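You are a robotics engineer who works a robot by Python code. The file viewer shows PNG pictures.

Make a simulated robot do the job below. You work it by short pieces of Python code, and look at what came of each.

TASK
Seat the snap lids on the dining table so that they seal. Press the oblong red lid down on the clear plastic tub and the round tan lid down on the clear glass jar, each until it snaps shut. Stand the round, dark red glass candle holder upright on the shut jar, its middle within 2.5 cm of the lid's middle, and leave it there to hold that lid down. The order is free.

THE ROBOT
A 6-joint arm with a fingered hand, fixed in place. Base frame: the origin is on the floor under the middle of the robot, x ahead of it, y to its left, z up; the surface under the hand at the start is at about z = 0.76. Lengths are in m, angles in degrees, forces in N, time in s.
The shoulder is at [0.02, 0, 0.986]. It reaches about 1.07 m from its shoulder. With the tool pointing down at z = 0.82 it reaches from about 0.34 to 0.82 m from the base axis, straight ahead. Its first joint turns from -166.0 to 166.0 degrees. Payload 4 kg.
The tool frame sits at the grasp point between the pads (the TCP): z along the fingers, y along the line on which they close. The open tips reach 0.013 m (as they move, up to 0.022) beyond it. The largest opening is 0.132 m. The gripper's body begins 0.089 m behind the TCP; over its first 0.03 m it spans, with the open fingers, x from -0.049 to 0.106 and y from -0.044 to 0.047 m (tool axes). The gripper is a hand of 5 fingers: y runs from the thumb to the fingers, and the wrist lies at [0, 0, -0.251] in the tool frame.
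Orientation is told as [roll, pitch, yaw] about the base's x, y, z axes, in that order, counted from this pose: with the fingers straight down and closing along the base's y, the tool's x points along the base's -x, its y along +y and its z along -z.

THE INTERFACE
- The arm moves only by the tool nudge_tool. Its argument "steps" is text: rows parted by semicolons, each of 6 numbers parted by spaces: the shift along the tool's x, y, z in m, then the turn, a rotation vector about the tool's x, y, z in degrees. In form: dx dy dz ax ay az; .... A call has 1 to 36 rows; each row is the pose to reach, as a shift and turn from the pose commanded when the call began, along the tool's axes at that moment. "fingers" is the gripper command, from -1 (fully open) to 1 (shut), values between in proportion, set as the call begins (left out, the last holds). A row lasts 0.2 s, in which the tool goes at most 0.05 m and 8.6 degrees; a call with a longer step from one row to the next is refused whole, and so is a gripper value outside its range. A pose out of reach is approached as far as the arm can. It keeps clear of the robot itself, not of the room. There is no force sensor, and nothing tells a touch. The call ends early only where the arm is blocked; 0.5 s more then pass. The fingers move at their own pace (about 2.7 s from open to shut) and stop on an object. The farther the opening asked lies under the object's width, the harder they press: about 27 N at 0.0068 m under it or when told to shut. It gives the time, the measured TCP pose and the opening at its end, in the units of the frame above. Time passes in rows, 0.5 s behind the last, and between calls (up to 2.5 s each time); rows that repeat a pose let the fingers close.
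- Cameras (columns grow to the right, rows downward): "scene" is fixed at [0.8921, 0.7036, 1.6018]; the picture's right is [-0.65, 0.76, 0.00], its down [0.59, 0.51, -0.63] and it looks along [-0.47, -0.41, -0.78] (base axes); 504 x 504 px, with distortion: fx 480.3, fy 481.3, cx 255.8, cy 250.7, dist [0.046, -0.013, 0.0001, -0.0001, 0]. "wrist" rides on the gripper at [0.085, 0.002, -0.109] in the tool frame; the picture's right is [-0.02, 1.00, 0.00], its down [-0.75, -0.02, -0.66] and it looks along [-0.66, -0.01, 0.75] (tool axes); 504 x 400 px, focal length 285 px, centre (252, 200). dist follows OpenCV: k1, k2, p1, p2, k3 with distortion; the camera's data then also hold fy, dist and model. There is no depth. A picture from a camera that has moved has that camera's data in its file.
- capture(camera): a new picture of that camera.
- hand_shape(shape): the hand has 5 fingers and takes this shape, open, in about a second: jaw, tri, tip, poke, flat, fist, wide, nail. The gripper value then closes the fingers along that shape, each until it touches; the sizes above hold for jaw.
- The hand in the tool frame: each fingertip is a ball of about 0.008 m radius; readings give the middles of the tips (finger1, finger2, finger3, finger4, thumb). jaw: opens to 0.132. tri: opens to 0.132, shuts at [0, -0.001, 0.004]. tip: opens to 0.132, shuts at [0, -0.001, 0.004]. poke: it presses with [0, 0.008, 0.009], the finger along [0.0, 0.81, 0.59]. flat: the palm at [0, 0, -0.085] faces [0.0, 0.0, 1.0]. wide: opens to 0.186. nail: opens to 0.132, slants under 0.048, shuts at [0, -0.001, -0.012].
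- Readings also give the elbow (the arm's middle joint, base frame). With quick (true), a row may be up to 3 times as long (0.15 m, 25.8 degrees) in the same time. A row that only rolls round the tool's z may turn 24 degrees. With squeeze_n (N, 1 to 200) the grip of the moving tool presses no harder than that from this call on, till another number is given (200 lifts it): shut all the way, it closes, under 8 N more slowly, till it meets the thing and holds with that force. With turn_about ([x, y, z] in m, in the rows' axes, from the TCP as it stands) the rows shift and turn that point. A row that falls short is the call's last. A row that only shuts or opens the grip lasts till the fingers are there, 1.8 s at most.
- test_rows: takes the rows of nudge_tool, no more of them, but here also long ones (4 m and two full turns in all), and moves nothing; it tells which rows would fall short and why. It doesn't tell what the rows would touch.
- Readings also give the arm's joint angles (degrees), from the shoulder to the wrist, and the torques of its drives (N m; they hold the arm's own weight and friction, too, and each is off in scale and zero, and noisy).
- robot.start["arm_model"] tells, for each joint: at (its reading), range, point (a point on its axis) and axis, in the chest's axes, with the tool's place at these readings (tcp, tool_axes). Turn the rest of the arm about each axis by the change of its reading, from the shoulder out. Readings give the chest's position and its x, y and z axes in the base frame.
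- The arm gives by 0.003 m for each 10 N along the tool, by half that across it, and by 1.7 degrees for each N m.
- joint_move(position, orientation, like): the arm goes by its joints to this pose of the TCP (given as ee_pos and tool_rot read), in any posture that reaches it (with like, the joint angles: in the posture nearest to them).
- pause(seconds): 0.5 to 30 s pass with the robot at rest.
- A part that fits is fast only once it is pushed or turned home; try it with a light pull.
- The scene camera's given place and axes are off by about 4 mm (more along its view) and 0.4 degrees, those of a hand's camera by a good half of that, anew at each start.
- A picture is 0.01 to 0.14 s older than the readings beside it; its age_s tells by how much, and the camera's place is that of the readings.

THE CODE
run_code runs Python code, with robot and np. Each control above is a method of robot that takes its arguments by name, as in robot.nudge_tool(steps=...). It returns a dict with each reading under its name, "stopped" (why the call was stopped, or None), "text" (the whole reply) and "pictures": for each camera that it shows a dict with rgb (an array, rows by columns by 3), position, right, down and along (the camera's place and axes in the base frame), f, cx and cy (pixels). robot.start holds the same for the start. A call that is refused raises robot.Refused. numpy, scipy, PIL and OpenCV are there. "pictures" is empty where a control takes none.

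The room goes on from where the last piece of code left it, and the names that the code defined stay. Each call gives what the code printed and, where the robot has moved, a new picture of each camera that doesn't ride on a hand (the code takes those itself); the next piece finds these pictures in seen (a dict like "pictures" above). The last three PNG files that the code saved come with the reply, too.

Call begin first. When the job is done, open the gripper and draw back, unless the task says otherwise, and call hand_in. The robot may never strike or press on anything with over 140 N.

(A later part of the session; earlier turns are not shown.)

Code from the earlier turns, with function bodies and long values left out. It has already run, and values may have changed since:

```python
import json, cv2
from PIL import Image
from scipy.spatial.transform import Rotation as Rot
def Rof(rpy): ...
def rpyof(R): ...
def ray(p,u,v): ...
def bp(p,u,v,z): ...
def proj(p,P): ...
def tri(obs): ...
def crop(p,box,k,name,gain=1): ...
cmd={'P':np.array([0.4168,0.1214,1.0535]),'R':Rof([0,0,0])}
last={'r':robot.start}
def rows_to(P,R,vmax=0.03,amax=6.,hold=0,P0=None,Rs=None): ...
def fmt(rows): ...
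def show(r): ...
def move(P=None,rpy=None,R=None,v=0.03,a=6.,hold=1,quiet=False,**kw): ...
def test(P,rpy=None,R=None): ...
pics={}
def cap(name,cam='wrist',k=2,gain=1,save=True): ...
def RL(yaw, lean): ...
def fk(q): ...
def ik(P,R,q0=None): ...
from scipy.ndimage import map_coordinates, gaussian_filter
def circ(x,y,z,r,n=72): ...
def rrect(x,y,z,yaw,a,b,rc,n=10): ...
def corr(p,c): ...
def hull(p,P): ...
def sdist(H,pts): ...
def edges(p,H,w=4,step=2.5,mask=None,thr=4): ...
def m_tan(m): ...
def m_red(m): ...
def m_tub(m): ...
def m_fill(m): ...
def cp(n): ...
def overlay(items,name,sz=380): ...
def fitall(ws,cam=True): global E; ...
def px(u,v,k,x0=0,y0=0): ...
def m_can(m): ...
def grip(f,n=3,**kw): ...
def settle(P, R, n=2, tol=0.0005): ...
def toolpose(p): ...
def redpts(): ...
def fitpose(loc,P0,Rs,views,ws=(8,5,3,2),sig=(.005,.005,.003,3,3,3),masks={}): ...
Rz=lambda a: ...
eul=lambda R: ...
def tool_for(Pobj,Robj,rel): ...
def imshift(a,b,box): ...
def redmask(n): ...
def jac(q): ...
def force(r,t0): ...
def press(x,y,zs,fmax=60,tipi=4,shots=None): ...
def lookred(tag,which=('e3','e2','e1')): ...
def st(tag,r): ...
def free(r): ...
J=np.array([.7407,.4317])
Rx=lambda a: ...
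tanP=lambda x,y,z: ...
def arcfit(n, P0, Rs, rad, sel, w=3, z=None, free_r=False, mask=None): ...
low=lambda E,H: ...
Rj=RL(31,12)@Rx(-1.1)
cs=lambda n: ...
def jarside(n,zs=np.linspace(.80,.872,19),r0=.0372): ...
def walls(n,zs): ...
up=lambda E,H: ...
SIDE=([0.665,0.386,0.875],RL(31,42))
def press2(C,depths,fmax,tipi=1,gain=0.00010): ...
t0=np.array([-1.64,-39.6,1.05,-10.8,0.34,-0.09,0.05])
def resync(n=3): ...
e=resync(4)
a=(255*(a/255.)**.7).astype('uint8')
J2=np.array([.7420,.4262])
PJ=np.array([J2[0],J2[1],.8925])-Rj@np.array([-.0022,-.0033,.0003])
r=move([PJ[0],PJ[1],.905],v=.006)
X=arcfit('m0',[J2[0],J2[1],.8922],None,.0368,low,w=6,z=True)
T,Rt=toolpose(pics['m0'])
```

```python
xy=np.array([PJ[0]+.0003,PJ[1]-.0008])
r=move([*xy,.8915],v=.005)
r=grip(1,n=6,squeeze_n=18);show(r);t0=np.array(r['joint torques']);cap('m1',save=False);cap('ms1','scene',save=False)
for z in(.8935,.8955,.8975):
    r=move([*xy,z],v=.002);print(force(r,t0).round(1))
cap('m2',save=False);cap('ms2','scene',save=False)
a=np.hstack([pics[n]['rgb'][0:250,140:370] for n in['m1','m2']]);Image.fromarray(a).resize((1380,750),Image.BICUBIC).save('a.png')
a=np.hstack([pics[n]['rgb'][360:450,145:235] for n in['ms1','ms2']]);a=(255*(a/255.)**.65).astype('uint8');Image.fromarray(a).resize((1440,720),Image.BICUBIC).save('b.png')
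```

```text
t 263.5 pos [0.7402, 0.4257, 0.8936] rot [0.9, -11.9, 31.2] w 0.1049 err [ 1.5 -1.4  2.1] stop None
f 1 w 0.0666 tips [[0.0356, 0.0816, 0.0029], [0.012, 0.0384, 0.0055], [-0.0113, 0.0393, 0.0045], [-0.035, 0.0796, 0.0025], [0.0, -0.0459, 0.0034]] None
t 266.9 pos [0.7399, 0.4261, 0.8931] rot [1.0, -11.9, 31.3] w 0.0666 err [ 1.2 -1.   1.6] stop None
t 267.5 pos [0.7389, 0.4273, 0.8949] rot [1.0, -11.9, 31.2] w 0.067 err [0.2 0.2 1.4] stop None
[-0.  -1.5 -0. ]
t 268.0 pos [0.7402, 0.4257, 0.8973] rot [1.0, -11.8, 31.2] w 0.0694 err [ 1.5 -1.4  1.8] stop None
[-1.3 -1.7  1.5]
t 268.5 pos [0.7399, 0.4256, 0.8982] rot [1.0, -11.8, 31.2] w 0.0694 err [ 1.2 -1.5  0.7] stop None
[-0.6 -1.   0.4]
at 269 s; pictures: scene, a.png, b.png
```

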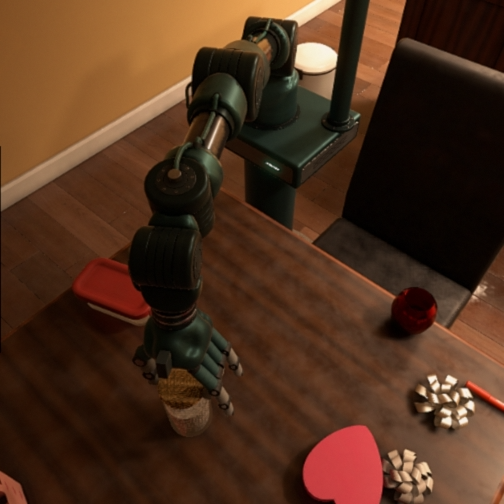

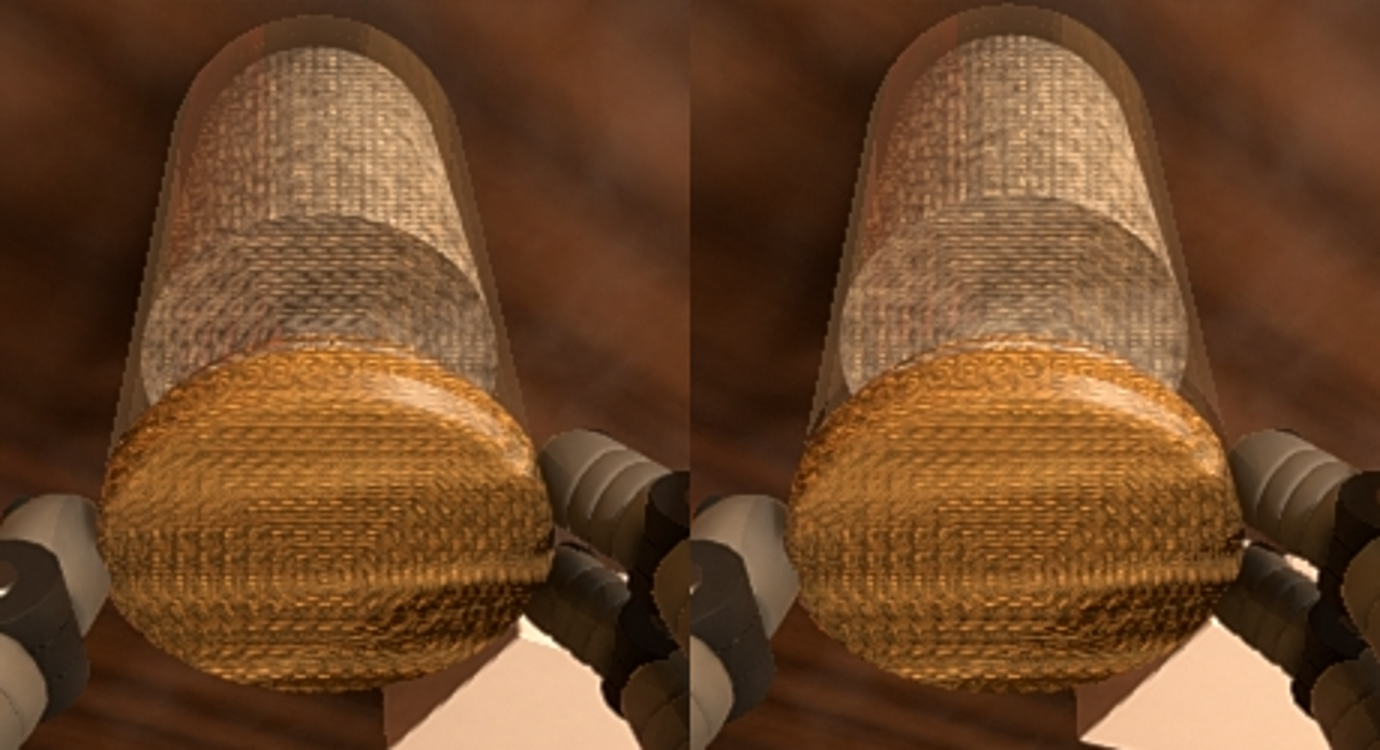

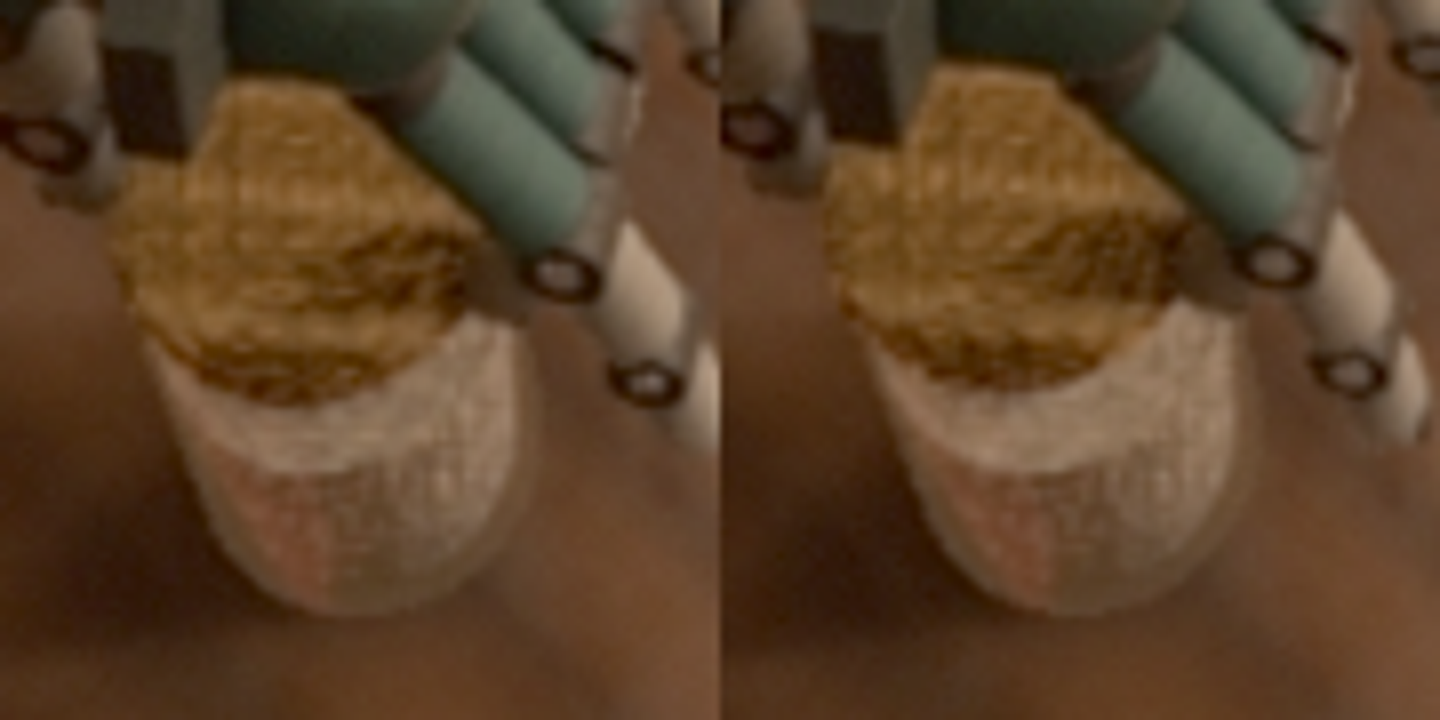

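```python
def rowedge(n,y0,y1,x0=240,x1=258):
    a=gaussian_filter(pics[n]['rgb'][:,x0:x1].astype(float).mean(1).sum(1),1.0);g=np.abs(np.gradient(a))[y0:y1];j=g.argmax()
    k=np.arange(max(0,j-2),min(len(g),j+3));return y0+(k*g[k]).sum()/g[k].sum()
def track(n): return 'fillbottom %.2f lidfar %.2f'%(rowedge(n,8,24),rowedge(n,224,240))
print(track('j3'),track('m1'),track('m2'))
for n in['q0','q1']:
    print(n,arcfit(n,[.741,.431,.8425],None,.0355,lambda E,H:E[:,1]<H[:,1].mean()-5,w=5,z=True))
grip(1,n=2,squeeze_n=200)
t0=np.array(last['r']['joint torques'])
def stepz(z):
    r=move([*xy,z],v=.002,quiet=True);F=force(r,t0);cap('x',save=False)
    print('cmd %.4f'%z,r['ee_pos'],'give %.1f'%(1000*(r['ee_pos'][2]-z)),'F',F.round(1),r['width'],track('x'));return F
for z in[.8955,.8935,.892,.891,.890,.888,.886,.884,.882]: F=stepz(z)
for z in[.886,.889,.891,.892,.893,.894,.895,.896,.897]: F=stepz(z)
cap('m3')
```

```text
fillbottom 16.08 lidfar 225.68 fillbottom 15.98 lidfar 225.17 fillbottom 11.79 lidfar 225.40
q0 [0.7428 0.431  0.8428]
q1 [0.7411 0.4307 0.8424]
f 1 w 0.0669 tips [[0.0354, 0.0783, 0.0043], [0.0122, 0.0378, 0.0052], [-0.0117, 0.0378, 0.0053], [-0.0358, 0.0785, 0.0048], [0.0005, -0.0471, 0.0028]] None
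cmd 0.8955 [0.7395, 0.4266, 0.8983] give 2.8 F [-2.4 -0.6  1. ] 0.0699 fillbottom 12.68 lidfar 225.37
cmd 0.8935 [0.7393, 0.426, 0.8952] give 1.7 F [-1.3 -0.6  0.7] 0.0703 fillbottom 14.43 lidfar 225.36
cmd 0.8920 [0.7385, 0.4255, 0.8932] give 1.2 F [-1.  -0.1 -0.2] 0.0703 fillbottom 16.00 lidfar 225.37
cmd 0.8910 [0.7385, 0.4256, 0.8928] give 1.8 F [-0.4  0.5  1.8] 0.0703 fillbottom 16.17 lidfar 225.28
cmd 0.8900 [0.7385, 0.4255, 0.8927] give 2.7 F [-1.2 -0.1  2.6] 0.0703 fillbottom 16.33 lidfar 225.33
cmd 0.8880 [0.7396, 0.4261, 0.8925] give 4.5 F [-0.4 -0.3  5. ] 0.0703 fillbottom 16.36 lidfar 225.33
cmd 0.8860 [0.7393, 0.4263, 0.8923] give 6.3 F [ 0.6 -1.2  7. ] 0.0703 fillbottom 16.68 lidfar 225.37
cmd 0.8840 [0.7394, 0.4261, 0.8921] give 8.1 F [-0.8 -0.2  9.6] 0.0704 fillbottom 16.29 lidfar 225.37
cmd 0.8820 [0.7394, 0.4264, 0.8912] give 9.2 F [ 0.1  0.3 13.1] 0.0705 fillbottom 16.03 lidfar 225.33
cmd 0.8860 [0.739, 0.426, 0.8915] give 5.5 F [-0.5  0.2  9.5] 0.0705 fillbottom 16.67 lidfar 225.35
cmd 0.8890 [0.7382, 0.4268, 0.8932] give 4.2 F [-0.8  0.1  4. ] 0.0705 fillbottom 16.88 lidfar 225.33
cmd 0.8910 [0.7407, 0.4264, 0.8923] give 1.3 F [-2.1 -2.   0.4] 0.0705 fillbottom 15.30 lidfar 225.35
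cmd 0.8920 [0.7407, 0.4264, 0.8924] give 0.4 F [-2.6 -1.2 -0.6] 0.0705 fillbottom 15.18 lidfar 225.31
cmd 0.8930 [0.7399, 0.4239, 0.8953] give 2.3 F [-1.8 -0.6  0.4] 0.0705 fillbottom 13.64 lidfar 225.39
cmd 0.8940 [0.7394, 0.4251, 0.8959] give 1.9 F [-1.1 -0.6  0.5] 0.0705 fillbottom 13.25 lidfar 225.39
cmd 0.8950 [0.7393, 0.4258, 0.8979] give 2.9 F [-1.3  0.   0.6] 0.0705 fillbottom 12.73 lidfar 225.38
cmd 0.8960 [0.7391, 0.4267, 0.8992] give 3.2 F [-1.2 -0.9  0.9] 0.0705 fillbottom 10.71 lidfar 225.40
cmd 0.8970 [0.7384, 0.4253, 0.8994] give 2.4 F [-1.6 -1.   0.3] 0.0705 fillbottom 10.18 lidfar 225.40
at 279 s; pictures: scene, m3.png
```

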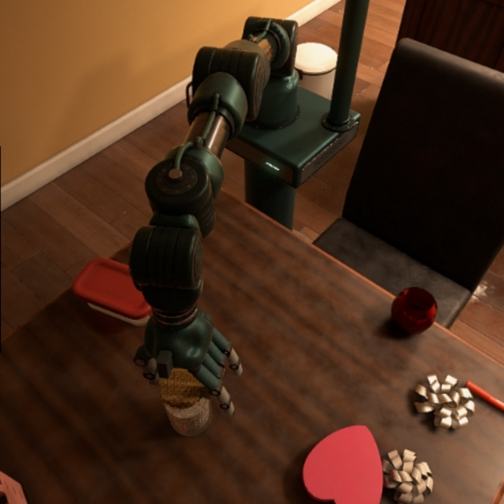

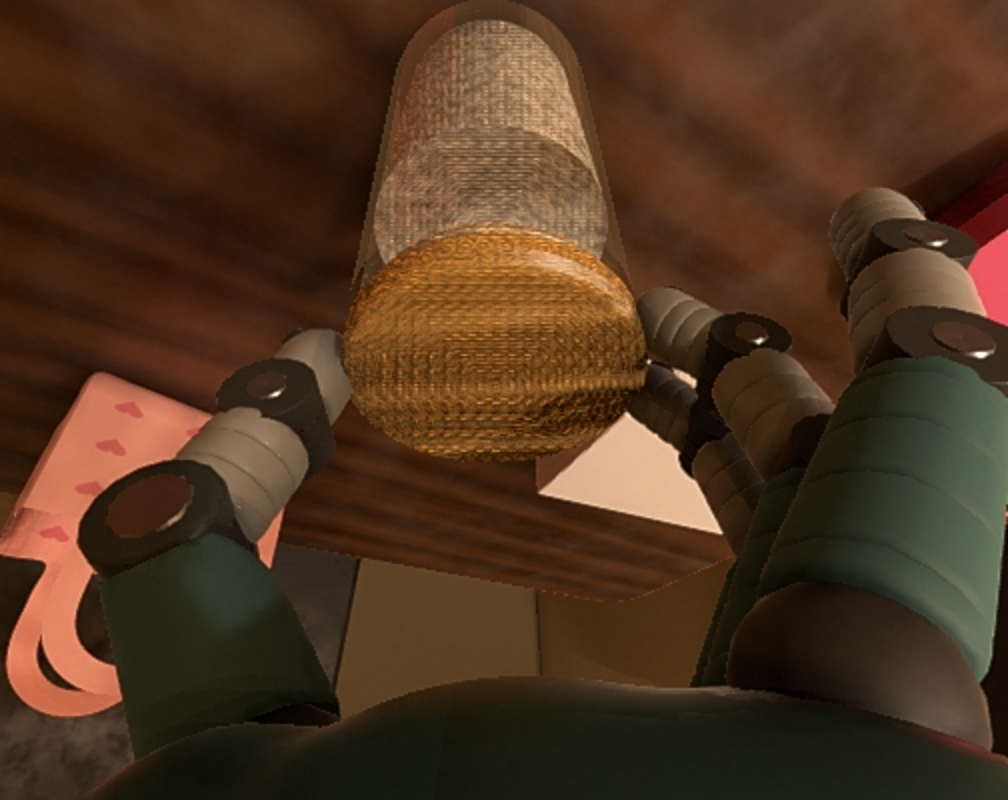

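```python
def lidshift(n,ref='m3'):
    A=cv2.cvtColor(pics[ref]['rgb'],cv2.COLOR_RGB2GRAY).astype('float32');B=cv2.cvtColor(pics[n]['rgb'],cv2.COLOR_RGB2GRAY).astype('float32')
    A=cv2.GaussianBlur(A,(0,0),1);B=cv2.GaussianBlur(B,(0,0),1)
    t=A[112:150,215:290];res=cv2.matchTemplate(B[104:158,207:298],t,cv2.TM_CCOEFF_NORMED);y,x=np.unravel_index(res.argmax(),res.shape)
    sub=0 if y in(0,res.shape[0]-1) else (res[y-1,x]-res[y+1,x])/(2*(res[y-1,x]-2*res[y,x]+res[y+1,x]))
    return round(float(y+sub-8),2)
def stepz(z):
    r=move([*xy,z],v=.003,quiet=True);F=force(r,t0);cap('x',save=False);s_=lidshift('x')
    print('cmd %.4f'%z,r['ee_pos'],r['tool_rot'],'give %.1f'%(1000*(r['ee_pos'][2]-z)),'F',F.round(1),r['width'],'jar %.2f'%rowedge('x',8,24),'lid',s_);return F,s_
for z in[.892,.886,.882,.879,.876,.873,.870,.867]:
    F,s_=stepz(z)
    if F[2]>36 or abs(s_)>4: break
cap('m4')
for z in[.880,.889,.891,.892,.893,.894,.895,.896]: F=stepz(z)
cap('m5')
```

```text
cmd 0.8920 [0.7393, 0.427, 0.8947] [1.0, -11.9, 31.2] give 2.7 F [-0.6  0.2  0.6] 0.0705 jar 12.76 lid 0.21
cmd 0.8860 [0.7405, 0.4258, 0.8926] [1.0, -12.1, 31.2] give 6.6 F [-0.6 -0.4  8.3] 0.0705 jar 13.72 lid 1.43
cmd 0.8820 [0.7404, 0.4256, 0.8923] [1.0, -12.3, 31.1] give 10.3 F [ 0.   0.9 13.7] 0.0706 jar 13.28 lid 2.72
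cmd 0.8790 [0.739, 0.4251, 0.8915] [1.0, -12.3, 31.4] give 12.5 F [-2.2  1.1 17.3] 0.0708 jar 12.99 lid 2.91
cmd 0.8760 [0.7392, 0.4261, 0.8895] [1.0, -12.4, 31.4] give 13.5 F [-2.6 -0.2 21.4] 0.0704 jar 13.03 lid 5.16
cmd 0.8800 [0.7393, 0.4263, 0.8891] [0.8, -12.2, 31.3] give 9.1 F [-3.  -0.5 13.5] 0.0703 jar 13.74 lid 5.78
cmd 0.8890 [0.7384, 0.4256, 0.8901] [0.9, -11.8, 31.2] give 1.1 F [ 1.2 -1.1  0.6] 0.0696 jar 15.90 lid 3.88
cmd 0.8910 [0.7382, 0.4258, 0.8904] [0.9, -11.8, 31.2] give -0.6 F [-1.8 -0.8 -2.8] 0.0697 jar 15.83 lid 3.17
cmd 0.8920 [0.739, 0.4262, 0.894] [1.0, -11.9, 31.2] give 2.0 F [-2.1  0.5  1.6] 0.0697 jar 12.94 lid 2.97
cmd 0.8930 [0.7386, 0.426, 0.8963] [1.0, -11.9, 31.2] give 3.3 F [-1.3 -1.1  1.3] 0.0697 jar 11.68 lid 2.74
cmd 0.8940 [0.7389, 0.4259, 0.897] [1.0, -11.9, 31.2] give 3.0 F [-1.5 -0.5  1.1] 0.0697 jar 11.11 lid 2.62
cmd 0.8950 [0.7397, 0.4253, 0.8984] [1.0, -11.8, 31.2] give 3.4 F [-1.5 -0.   0.4] 0.0697 jar 10.87 lid 2.39
cmd 0.8960 [0.7412, 0.426, 0.8994] [1.0, -11.8, 31.2] give 3.4 F [-1.6 -1.1  0.1] 0.0697 jar 9.30 lid 2.33
at 287 s; pictures: scene, m4.png, m5.png
```

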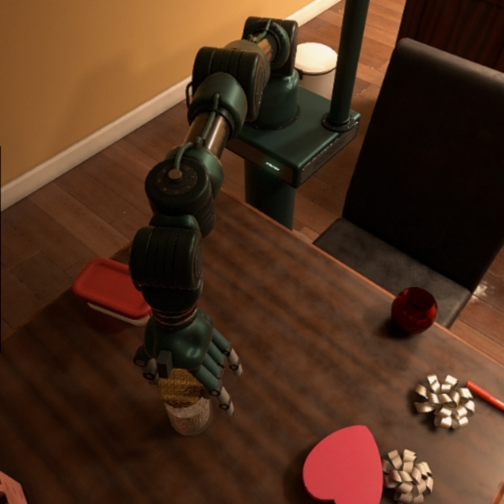

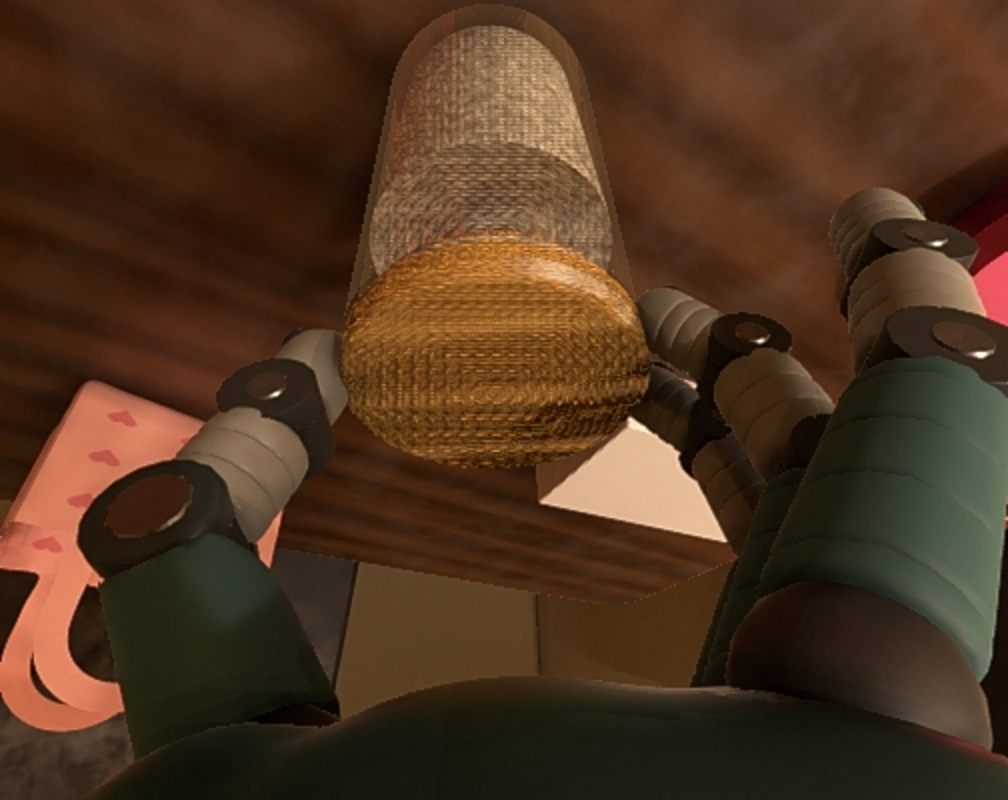

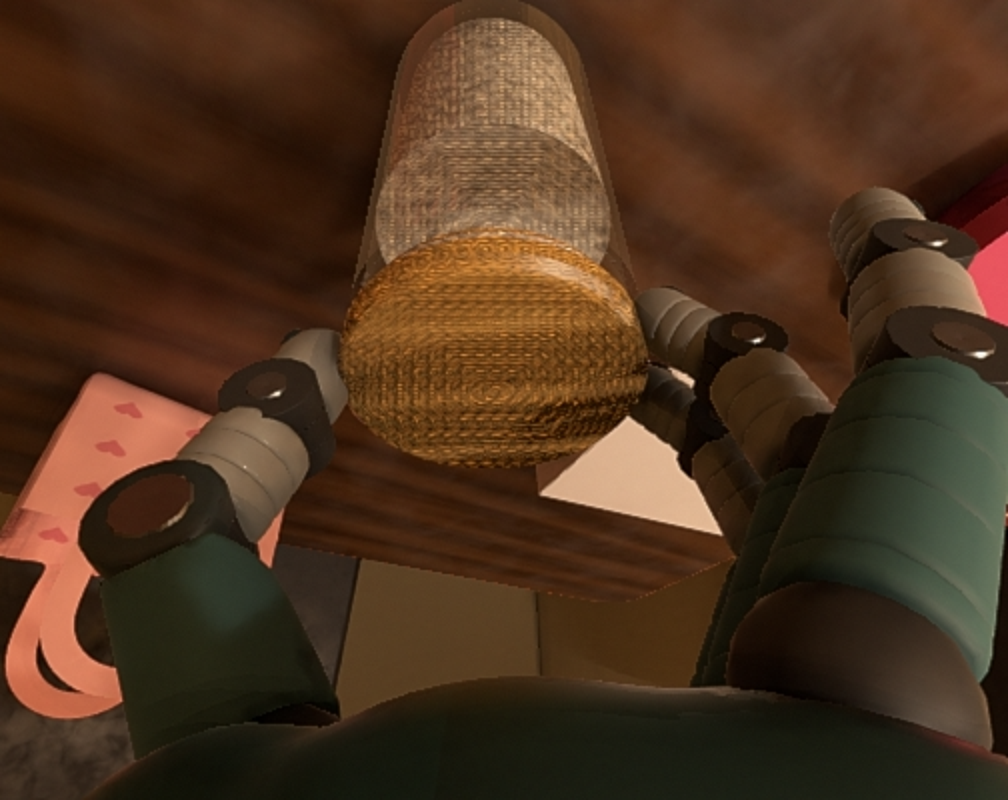

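```python
for z in[.892,.889,.887]: stepz(z)
grip(-.7,n=5)
move([*xy,.925],v=.008)
move([0.68,0.395,0.935],R=RL(31,14));cap('n1',save=False)
e=resync(4);cmd['P']=cmd['P']+e
X=arcfit('n1',[J2[0],J2[1],.8925],None,.0368,low,w=6,z=True);print('lid top',X)
r=grip(.85,n=6)
Rzt=lambda a:Rot.from_euler('z',a,degrees=True).as_matrix()
Rq=RL(30.5,14.5)@Rzt(39)
tp=np.array(r['fingertips']);mid=(tp[1]+tp[4])/2
print((Rq@tp.T).T)
Cq=np.array([X[0],X[1],.893+.0104])-Rq@mid;print(Cq,ik(Cq+[0,0,.02],Rq))
move([.69,.40,.935],R=Rq)
test(Cq+[0,0,.02],R=Rq)
move(Cq+[0,0,.02],v=.015);move(Cq+[0,0,.006],v=.006);cap('n2');cap('ns2','scene',save=False)
```

```text
cmd 0.8920 [0.7392, 0.4268, 0.895] [1.0, -11.9, 31.2] give 3.0 F [-0.1  0.1  0.2] 0.0697 jar 11.03 lid 2.82
cmd 0.8890 [0.74, 0.4269, 0.8909] [1.0, -11.9, 31.2] give 1.9 F [-2.5  0.2  1.7] 0.0697 jar 12.85 lid 2.87
cmd 0.8870 [0.7385, 0.4266, 0.89] [1.0, -11.8, 31.2] give 3.0 F [-0.9  0.3  3. ] 0.0697 jar 15.33 lid 3.92
f -0.7 w 0.1129 tips [[0.0351, 0.1019, -0.0117], [0.0122, 0.0631, 0.0056], [-0.0122, 0.0639, 0.0057], [-0.0351, 0.0982, -0.0072], [0.0001, -0.0662, 0.003]] None
t 292.6 pos [0.7381, 0.4264, 0.9273] rot [1.0, -11.9, 31.2] w 0.1128 err [-0.6 -0.7  2.3] stop None
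t 293.9 pos [0.6779, 0.3938, 0.9355] rot [-0.2, -13.8, 31.0] w 0.1128 err [-2.1 -1.2  0.5] stop None
offset [ 0.0003 -0.001   0.0012] [-0.2, -13.8, 31.0] [  0. -14.  31.]
lid top [0.7419 0.4247 0.8934]
f 0.85 w 0.0105 tips [[0.0351, 0.1019, -0.0117], [0.012, 0.0131, 0.0054], [-0.011, 0.0128, 0.0047], [-0.0349, 0.1018, -0.0115], [0.0003, -0.015, 0.0031]] None
[[-0.0232  0.1039  0.0206]
 [-0.0087  0.0154 -0.0055]
 [ 0.0133  0.0114 -0.0004]
 [ 0.0446  0.0926  0.034 ]
 [-0.0016 -0.0142 -0.0054]]
[0.7471 0.4241 0.9089] (array([-30.2,  61.5,   0. ,  34.2,  -0.2,  69.8, -51.1]), 0.0)
t 301.9 pos [0.6912, 0.3986, 0.9359] rot [9.2, -11.1, -9.3] w 0.0105 err [ 1.2 -1.4  0.9] stop None
every row is in reach
fingertips at the last pose, as now bent (base frame): [[0.724, 0.528, 0.951], [0.739, 0.439, 0.925], [0.762, 0.435, 0.929], [0.792, 0.517, 0.964], [0.746, 0.41, 0.924]]
t 303.3 pos [0.7463, 0.4217, 0.9307] rot [9.3, -11.2, -9.2] w 0.0105 err [-0.8 -2.4  1.8] stop None
t 304.6 pos [0.7464, 0.4234, 0.9158] rot [9.3, -11.3, -9.2] w 0.0105 err [-0.7 -0.7  0.9] stop None
at 305 s; pictures: scene, n2.png
```

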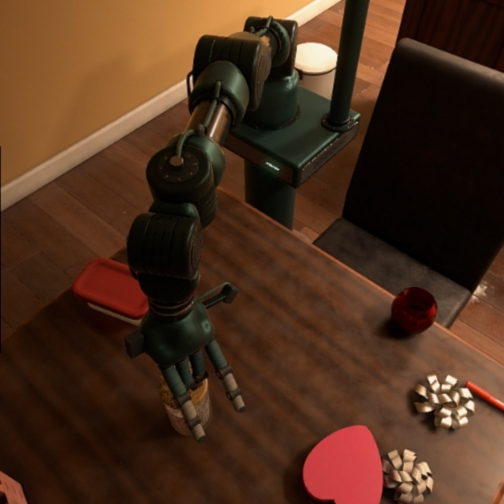

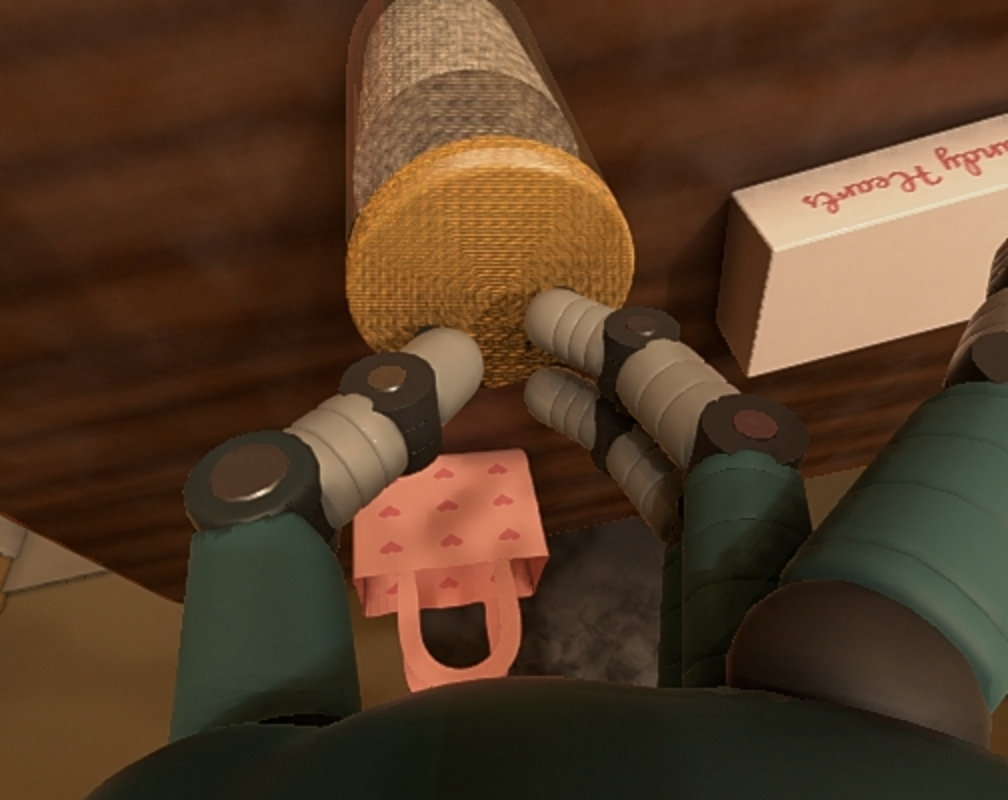

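```python
def tshift(n,ref,box,m=8):
    x0,y0,x1,y1=box
    g=lambda k:cv2.GaussianBlur(cv2.cvtColor(pics[k]['rgb'],cv2.COLOR_RGB2GRAY).astype('float32'),(0,0),1.2)
    res=cv2.matchTemplate(g(n)[y0-m:y1+m,x0-m:x1+m],g(ref)[y0:y1,x0:x1],cv2.TM_CCOEFF_NORMED);y,x=np.unravel_index(res.argmax(),res.shape)
    sb=lambda a,i:0 if i in(0,len(a)-1) else (a[i-1]-a[i+1])/(2*(a[i-1]-2*a[i]+a[i+1]))
    return np.round([x+sb(res[y],x)-m,y+sb(res[:,x],y)-m],2)
t0=np.array(last['r']['joint torques']);off=np.zeros(2);LOG=[]
def pstep(d):
    global off
    r=move([Cq[0]+off[0],Cq[1]+off[1],Cq[2]-d],v=.004,quiet=True);F=force(r,t0);cap('x',save=False);LOG.append(pics['x'])
    if 'pref' not in pics: pics['pref']=pics['x']
    print('d %.3f'%d,r['ee_pos'],r['tool_rot'],'F',F.round(1),r['fingertips'][1],r['fingertips'][4],'lid',tshift('x','pref',(175,72,315,110)),'jar',tshift('x','pref',(172,20,275,58)))
    return F
pics.pop('pref',None)
ds=[-.002,0,.002,.005]+list(np.arange(.008,.0361,.003))
for d in ds:
    F=pstep(d)
    if F[2]>8: off+=np.clip(.0001*F[:2],-.0005,.0005)
    if F[2]>60 or np.hypot(F[0],F[1])>18: break
dmax=d;robot.pause(seconds=1);cap('n3')
```

```text
d -0.002 [0.7475, 0.4241, 0.9127] [9.3, -11.3, -9.2] F [-0.4 -0.5  1.3] [0.012, 0.0131, 0.0054] [0.0003, -0.015, 0.0031] lid [0.02 0.  ] jar [-0.   -0.01]
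d 0.000 [0.7475, 0.4237, 0.9123] [9.2, -11.2, -9.1] F [2.2 0.1 4.3] [0.012, 0.0131, 0.0054] [0.0003, -0.015, 0.0031] lid [0.97 0.16] jar [0.85 0.11]
d 0.002 [0.747, 0.4229, 0.9125] [9.1, -11.2, -9.1] F [ 1.9 -1.9  7.1] [0.012, 0.0131, 0.0054] [0.0002, -0.0144, 0.0027] lid [2.3  0.19] jar [1.97 0.23]
d 0.005 [0.7472, 0.4227, 0.9121] [9.2, -11.3, -9.2] F [-1.  -3.5 12.8] [0.012, 0.0131, 0.0054] [-0.0002, -0.0144, 0.0023] lid [3.94 0.7 ] jar [2.99 0.09]
d 0.008 [0.7479, 0.4217, 0.911] [9.2, -11.4, -9.2] F [ 1.2 -2.4 17.9] [0.012, 0.0131, 0.0054] [0.0, -0.0136, 0.002] lid [7.03 0.94] jar [5.52 0.29]
d 0.011 [0.748, 0.4216, 0.9111] [9.2, -11.4, -9.2] F [-1.9 -1.9 23.3] [0.012, 0.0131, 0.0054] [0.0, -0.0136, 0.002] lid [7.23 0.75] jar [5.76 0.07]
d 0.014 [0.7482, 0.4215, 0.9106] [9.2, -11.4, -9.2] F [-4.7 -1.6 28.6] [0.012, 0.0131, 0.0054] [0.0, -0.0136, 0.002] lid [7.44 0.86] jar [5.97 0.01]
d 0.017 [0.7466, 0.4222, 0.91] [9.2, -11.5, -9.1] F [-2.7 -2.5 31.5] [0.012, 0.0131, 0.0054] [-0.0002, -0.0128, 0.0011] lid [8.   1.31] jar [ 6.21 -0.02]
d 0.020 [0.7465, 0.422, 0.91] [9.2, -11.6, -9.3] F [-1.6 -4.6 36.6] [0.012, 0.0131, 0.0054] [-0.0002, -0.0128, 0.0011] lid [8.   1.11] jar [ 6.77 -0.03]
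d 0.023 [0.7462, 0.4216, 0.909] [9.3, -11.7, -9.3] F [ 1.7 -3.5 40.5] [0.012, 0.0131, 0.0054] [0.0008, -0.0117, 0.0014] lid [8.   0.69] jar [ 8.   -0.18]
d 0.026 [0.7463, 0.4214, 0.9088] [9.3, -11.7, -9.3] F [-0.9 -3.4 44.8] [0.012, 0.0131, 0.0054] [0.0008, -0.0117, 0.0014] lid [8.   0.52] jar [ 8.   -0.28]
d 0.029 [0.747, 0.4192, 0.9106] [9.2, -11.9, -9.6] F [-0.2 -7.  50.6] [0.012, 0.0131, 0.0054] [0.0003, -0.0113, 0.0012] lid [8.   0.26] jar [ 8.   -0.82]
d 0.032 [0.7471, 0.4195, 0.9107] [9.4, -11.9, -9.5] F [-1.  -6.5 54. ] [0.0118, 0.0119, 0.0048] [-0.0006, -0.0119, 0.0014] lid [8.  0.4] jar [ 8.   -0.55]
d 0.035 [0.7471, 0.4194, 0.9106] [9.5, -11.9, -9.5] F [-2.7 -5.2 58.1] [0.0124, 0.0131, 0.004] [-0.0006, -0.0119, 0.0014] lid [8.   0.33] jar [ 8.   -0.55]
at 316 s; pictures: scene, n3.png
```

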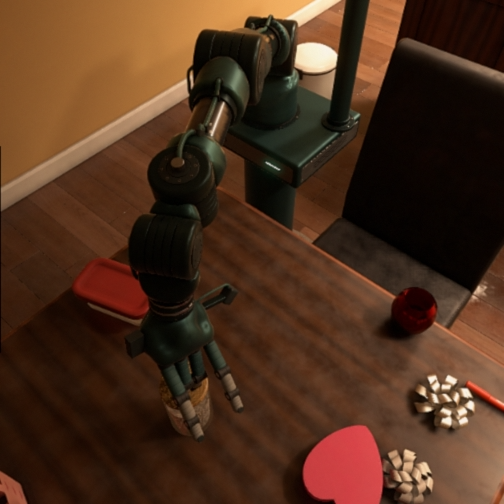

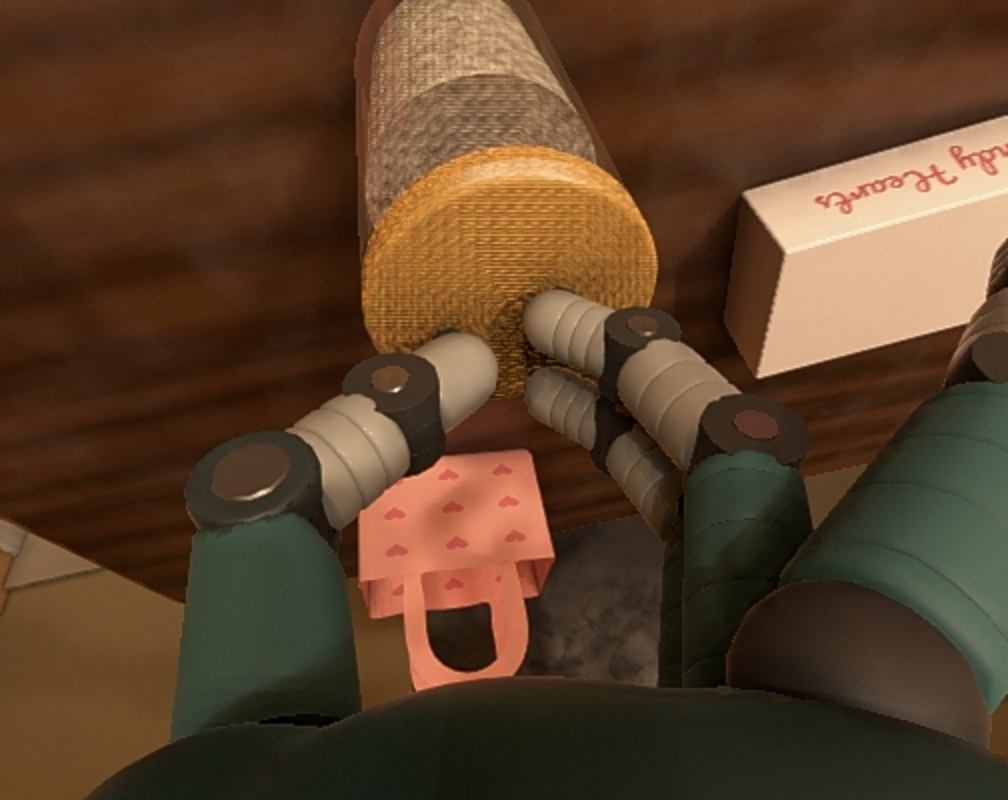

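```python
pics['pref']=pics['n3']
for d in [.030,.025,.020,.015,.011,.008,.005,.003,.001,-.001,-.003,-.005,-.008]:
    F=pstep(d)
    if d>.005: off*=.75
move(Cq+[0,0,.025],v=.006);cap('n4',save=False)
grip(-.6,n=6)
move([0.68,0.395,0.935],R=RL(31,14));cap('n5',save=False)
X=arcfit('n5',[X[0],X[1],.893],None,.0368,low,w=6,z=True);print('lid top',X)
PJ=np.array([X[0],X[1],.8925])-Rj@np.array([-.0022,-.0036,.0003]);print(PJ)
move([PJ[0],PJ[1],.925],R=Rj,v=.015)
r=move([PJ[0],PJ[1],.905],v=.006)
cap('m6');X=arcfit('m6',[X[0],X[1],.893],None,.0368,low,w=6,z=True);T,Rt=toolpose(pics['m6']);print(X,T,X-T, Rj@np.array([-.0022,-.0036,.0003]))
```

```text
d 0.030 [0.7472, 0.4196, 0.9108] [9.4, -11.6, -9.4] F [-2.9 -2.3 50.3] [0.0118, 0.0116, 0.0049] [-0.0006, -0.0119, 0.0014] lid [-0.21 -0.04] jar [-0.16  0.17]
d 0.025 [0.7474, 0.4204, 0.9098] [9.3, -11.7, -9.3] F [-1.4 -1.6 42.1] [0.0118, 0.0116, 0.0049] [-0.0006, -0.0119, 0.0014] lid [-0.57 -0.26] jar [-0.25  0.17]
d 0.020 [0.7469, 0.4227, 0.9122] [9.2, -11.7, -9.4] F [-1.7  0.3 36.3] [0.0124, 0.0151, 0.0054] [-0.001, -0.0136, 0.0023] lid [-4.56 -1.1 ] jar [-2.7  -0.39]
d 0.015 [0.7475, 0.4213, 0.9127] [9.1, -11.6, -9.3] F [ 0.3  2.7 29.8] [0.0121, 0.013, 0.0046] [0.0001, -0.0135, 0.0029] lid [-6.32 -1.13] jar [-3.95 -0.34]
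d 0.011 [0.7471, 0.4229, 0.9118] [9.2, -11.5, -9.3] F [-0.1  1.8 24.6] [0.0121, 0.013, 0.0046] [-0.0007, -0.0155, 0.0016] lid [-8.  -0.8] jar [-5.53 -0.12]
d 0.008 [0.7467, 0.4241, 0.9126] [9.2, -11.5, -9.3] F [ 1.4  2.7 19.1] [0.0121, 0.013, 0.0046] [-0.0004, -0.0163, 0.0033] lid [-8.   -0.67] jar [-7.27  0.02]
d 0.005 [0.7466, 0.423, 0.913] [9.2, -11.4, -9.3] F [ 0.7  2.1 14.4] [0.0121, 0.013, 0.0046] [-0.0004, -0.0163, 0.0033] lid [-8.   -0.94] jar [-8.  -0.2]
d 0.003 [0.7466, 0.4228, 0.9125] [9.1, -11.3, -9.3] F [1.2 2.9 9.6] [0.0121, 0.013, 0.0046] [-0.0004, -0.0163, 0.0033] lid [-8.   -0.64] jar [-8.    0.06]
d 0.001 [0.7465, 0.423, 0.9126] [9.2, -11.3, -9.3] F [0.9 1.8 8. ] [0.0121, 0.013, 0.0046] [-0.0004, -0.0163, 0.0033] lid [-8.   -0.35] jar [-8.    0.19]
d -0.001 [0.7465, 0.4229, 0.913] [9.2, -11.2, -9.3] F [-0.1  3.   4.3] [0.0121, 0.013, 0.0046] [-0.0004, -0.0163, 0.0033] lid [-8.   -0.42] jar [-8.    0.03]
d -0.003 [0.7469, 0.4242, 0.914] [9.2, -11.2, -9.3] F [-0.3  1.8  2.1] [0.0121, 0.013, 0.0046] [-0.0003, -0.0152, 0.0042] lid [-8.   -0.98] jar [-8.   -0.28]
d -0.005 [0.7469, 0.424, 0.9137] [9.2, -11.2, -9.3] F [ 1.8  1.5 -1.1] [0.0121, 0.013, 0.0046] [-0.0007, -0.0162, 0.0021] lid [-8.   -2.54] jar [-8.   -1.11]
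d -0.008 [0.7481, 0.4235, 0.918] [9.2, -11.2, -9.3] F [-0.1  0.5  0.2] [0.0121, 0.013, 0.0046] [-0.0001, -0.015, 0.0025] lid [-8.   -6.25] jar [-8.   -3.25]
t 327.3 pos [0.7476, 0.424, 0.9339] rot [9.2, -11.2, -9.3] w 0.01 err [ 0.5 -0.1  0. ] stop None
f -0.6 w 0.1054 tips [[0.0351, 0.1019, -0.0117], [0.0122, 0.0621, 0.0054], [-0.0112, 0.061, 0.0061], [-0.0349, 0.1018, -0.0115], [0.0006, -0.063, 0.003]] None
t 332.4 pos [0.6798, 0.3947, 0.9353] rot [0.1, -14.2, 31.0] w 0.1054 err [-0.2 -0.3  0.3] stop None
lid top [0.7402 0.4233 0.8933]
[0.7364 0.4252 0.8924]
t 333.9 pos [0.7372, 0.4268, 0.9247] rot [0.9, -12.3, 31.2] w 0.1054 err [ 0.8  1.6 -0.3] stop None
t 335.2 pos [0.7369, 0.427, 0.9049] rot [1.1, -12.2, 31.1] w 0.1054 err [ 0.5  1.8 -0.1] stop None
[0.74   0.4234 0.8933] [0.735  0.4277 0.9056] [ 0.005  -0.0044 -0.0124] [ 0.0038 -0.0019  0.0001]
at 335 s; pictures: scene, m6.png
```

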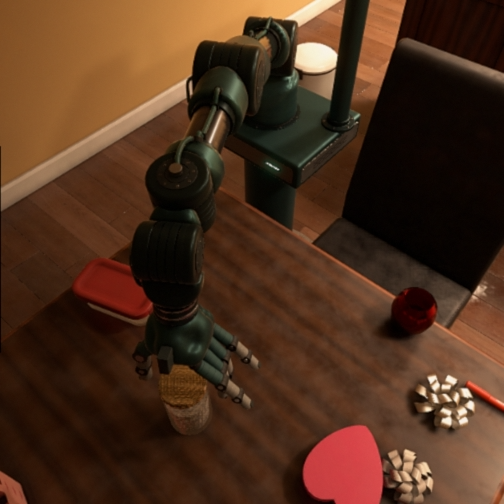

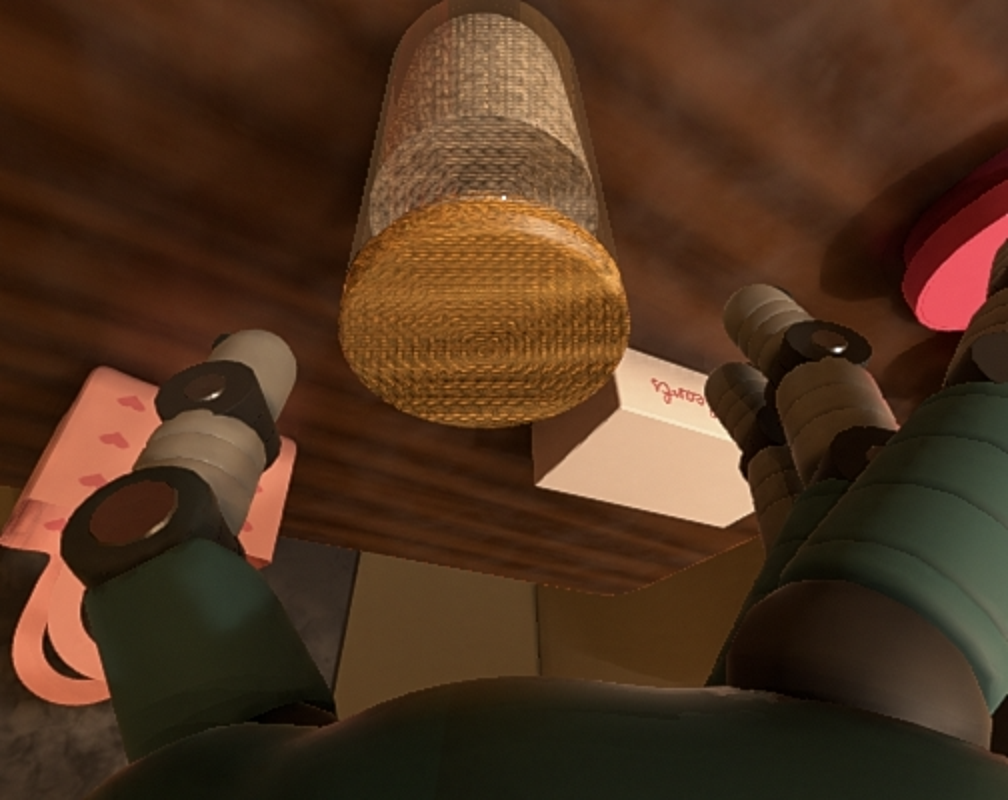

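```python
xy=np.array([PJ[0]+.0012,PJ[1]-.0021])
r=move([*xy,.8935],v=.005)
def tq(n=3): return np.mean([robot.pause(seconds=.5)['joint torques'] for i in range(n)],0)
tfree=tq();cap('pre',save=False)
r=grip(1,n=6,squeeze_n=12);show(r);cap('m7',save=False);cap('ms7','scene',save=False)
print('grip moved lid',tshift('m7','pre',(215,112,290,150)),'jar',tshift('m7','pre',(205,9,290,50)))
def fine(z):
    r=dict(move([*xy,z],v=.002,quiet=True));r['joint torques']=(tq(2)*2+np.array(r['joint torques']))/3;F=force(r,tfree);cap('x',save=False)
    print('cmd %.4f'%z,r['ee_pos'],'give %.1f'%(1000*(r['ee_pos'][2]-z)),'F',F.round(1),r['width'],'lid',tshift('x','m7',(215,112,290,150)),'fill',tshift('x','m7',(200,60,295,90)),'jar',tshift('x','m7',(205,9,290,50)));return F
for z in np.arange(.8935,.8996,.001): F=fine(z)
cap('m8',save=False);cap('ms8','scene',save=False)
a=np.hstack([pics[n]['rgb'][0:250,140:370] for n in['m7','m8']]);Image.fromarray(a).resize((1380,750),Image.BICUBIC).save('a.png')
a=np.hstack([pics[n]['rgb'][360:450,145:235] for n in['ms7','ms8']]);a=(255*(a/255.)**.65).astype('uint8');Image.fromarray(a).resize((1440,720),Image.BICUBIC).save('b.png')
```

```text
t 336.2 pos [0.7393, 0.4248, 0.8942] rot [1.1, -12.2, 31.0] w 0.1054 err [1.7 1.7 0.7] stop None
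f 1 w 0.0676 tips [[0.0353, 0.08, 0.002], [0.0124, 0.0392, 0.0048], [-0.0124, 0.039, 0.0045], [-0.0351, 0.0805, 0.0033], [0.0004, -0.047, 0.0035]] None
t 341.2 pos [0.7393, 0.4249, 0.894] rot [1.1, -12.2, 31.1] w 0.0676 err [1.7 1.8 0.5] stop None
grip moved lid [-0.04  0.01] jar [-0.15  0.02]
cmd 0.8935 [0.7393, 0.4249, 0.894] give 0.5 F [ 0.1  0.8 -0.5] 0.0676 lid [0.02 0.  ] fill [-0.01 -0.01] jar [-0.02 -0.  ]
cmd 0.8945 [0.7376, 0.423, 0.8936] give -0.9 F [ 0.6  0.8 -1.8] 0.0676 lid [ 0.1  -0.36] fill [-0.3   0.24] jar [-0.06  0.92]
cmd 0.8955 [0.7393, 0.4235, 0.8978] give 2.3 F [ 0.5  0.  -0. ] 0.0676 lid [ 0.01 -0.19] fill [ 1.11 -1.21] jar [ 0.87 -0.69]
cmd 0.8965 [0.7387, 0.4239, 0.8976] give 1.1 F [-0.   0.4 -0. ] 0.0676 lid [ 0.01 -0.2 ] fill [-0.13 -1.37] jar [-0.3 -0.7]
cmd 0.8975 [0.7391, 0.4236, 0.8979] give 0.4 F [ 0.1  0.1 -0.2] 0.0676 lid [ 0.02 -0.21] fill [ 0.16 -2.39] jar [ 0.32 -1.5 ]
cmd 0.8985 [0.7382, 0.4233, 0.898] give -0.5 F [ 0.2  0.4 -0.3] 0.0676 lid [ 0.08 -0.24] fill [-0.45 -3.51] jar [ 0.09 -2.05]
cmd 0.8995 [0.739, 0.4234, 0.9] give 0.5 F [ 0.2  0.1 -0.2] 0.0676 lid [ 0.08 -0.25] fill [-0.5  -4.72] jar [-0.14 -2.56]
at 352 s; pictures: scene, a.png, b.png
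```

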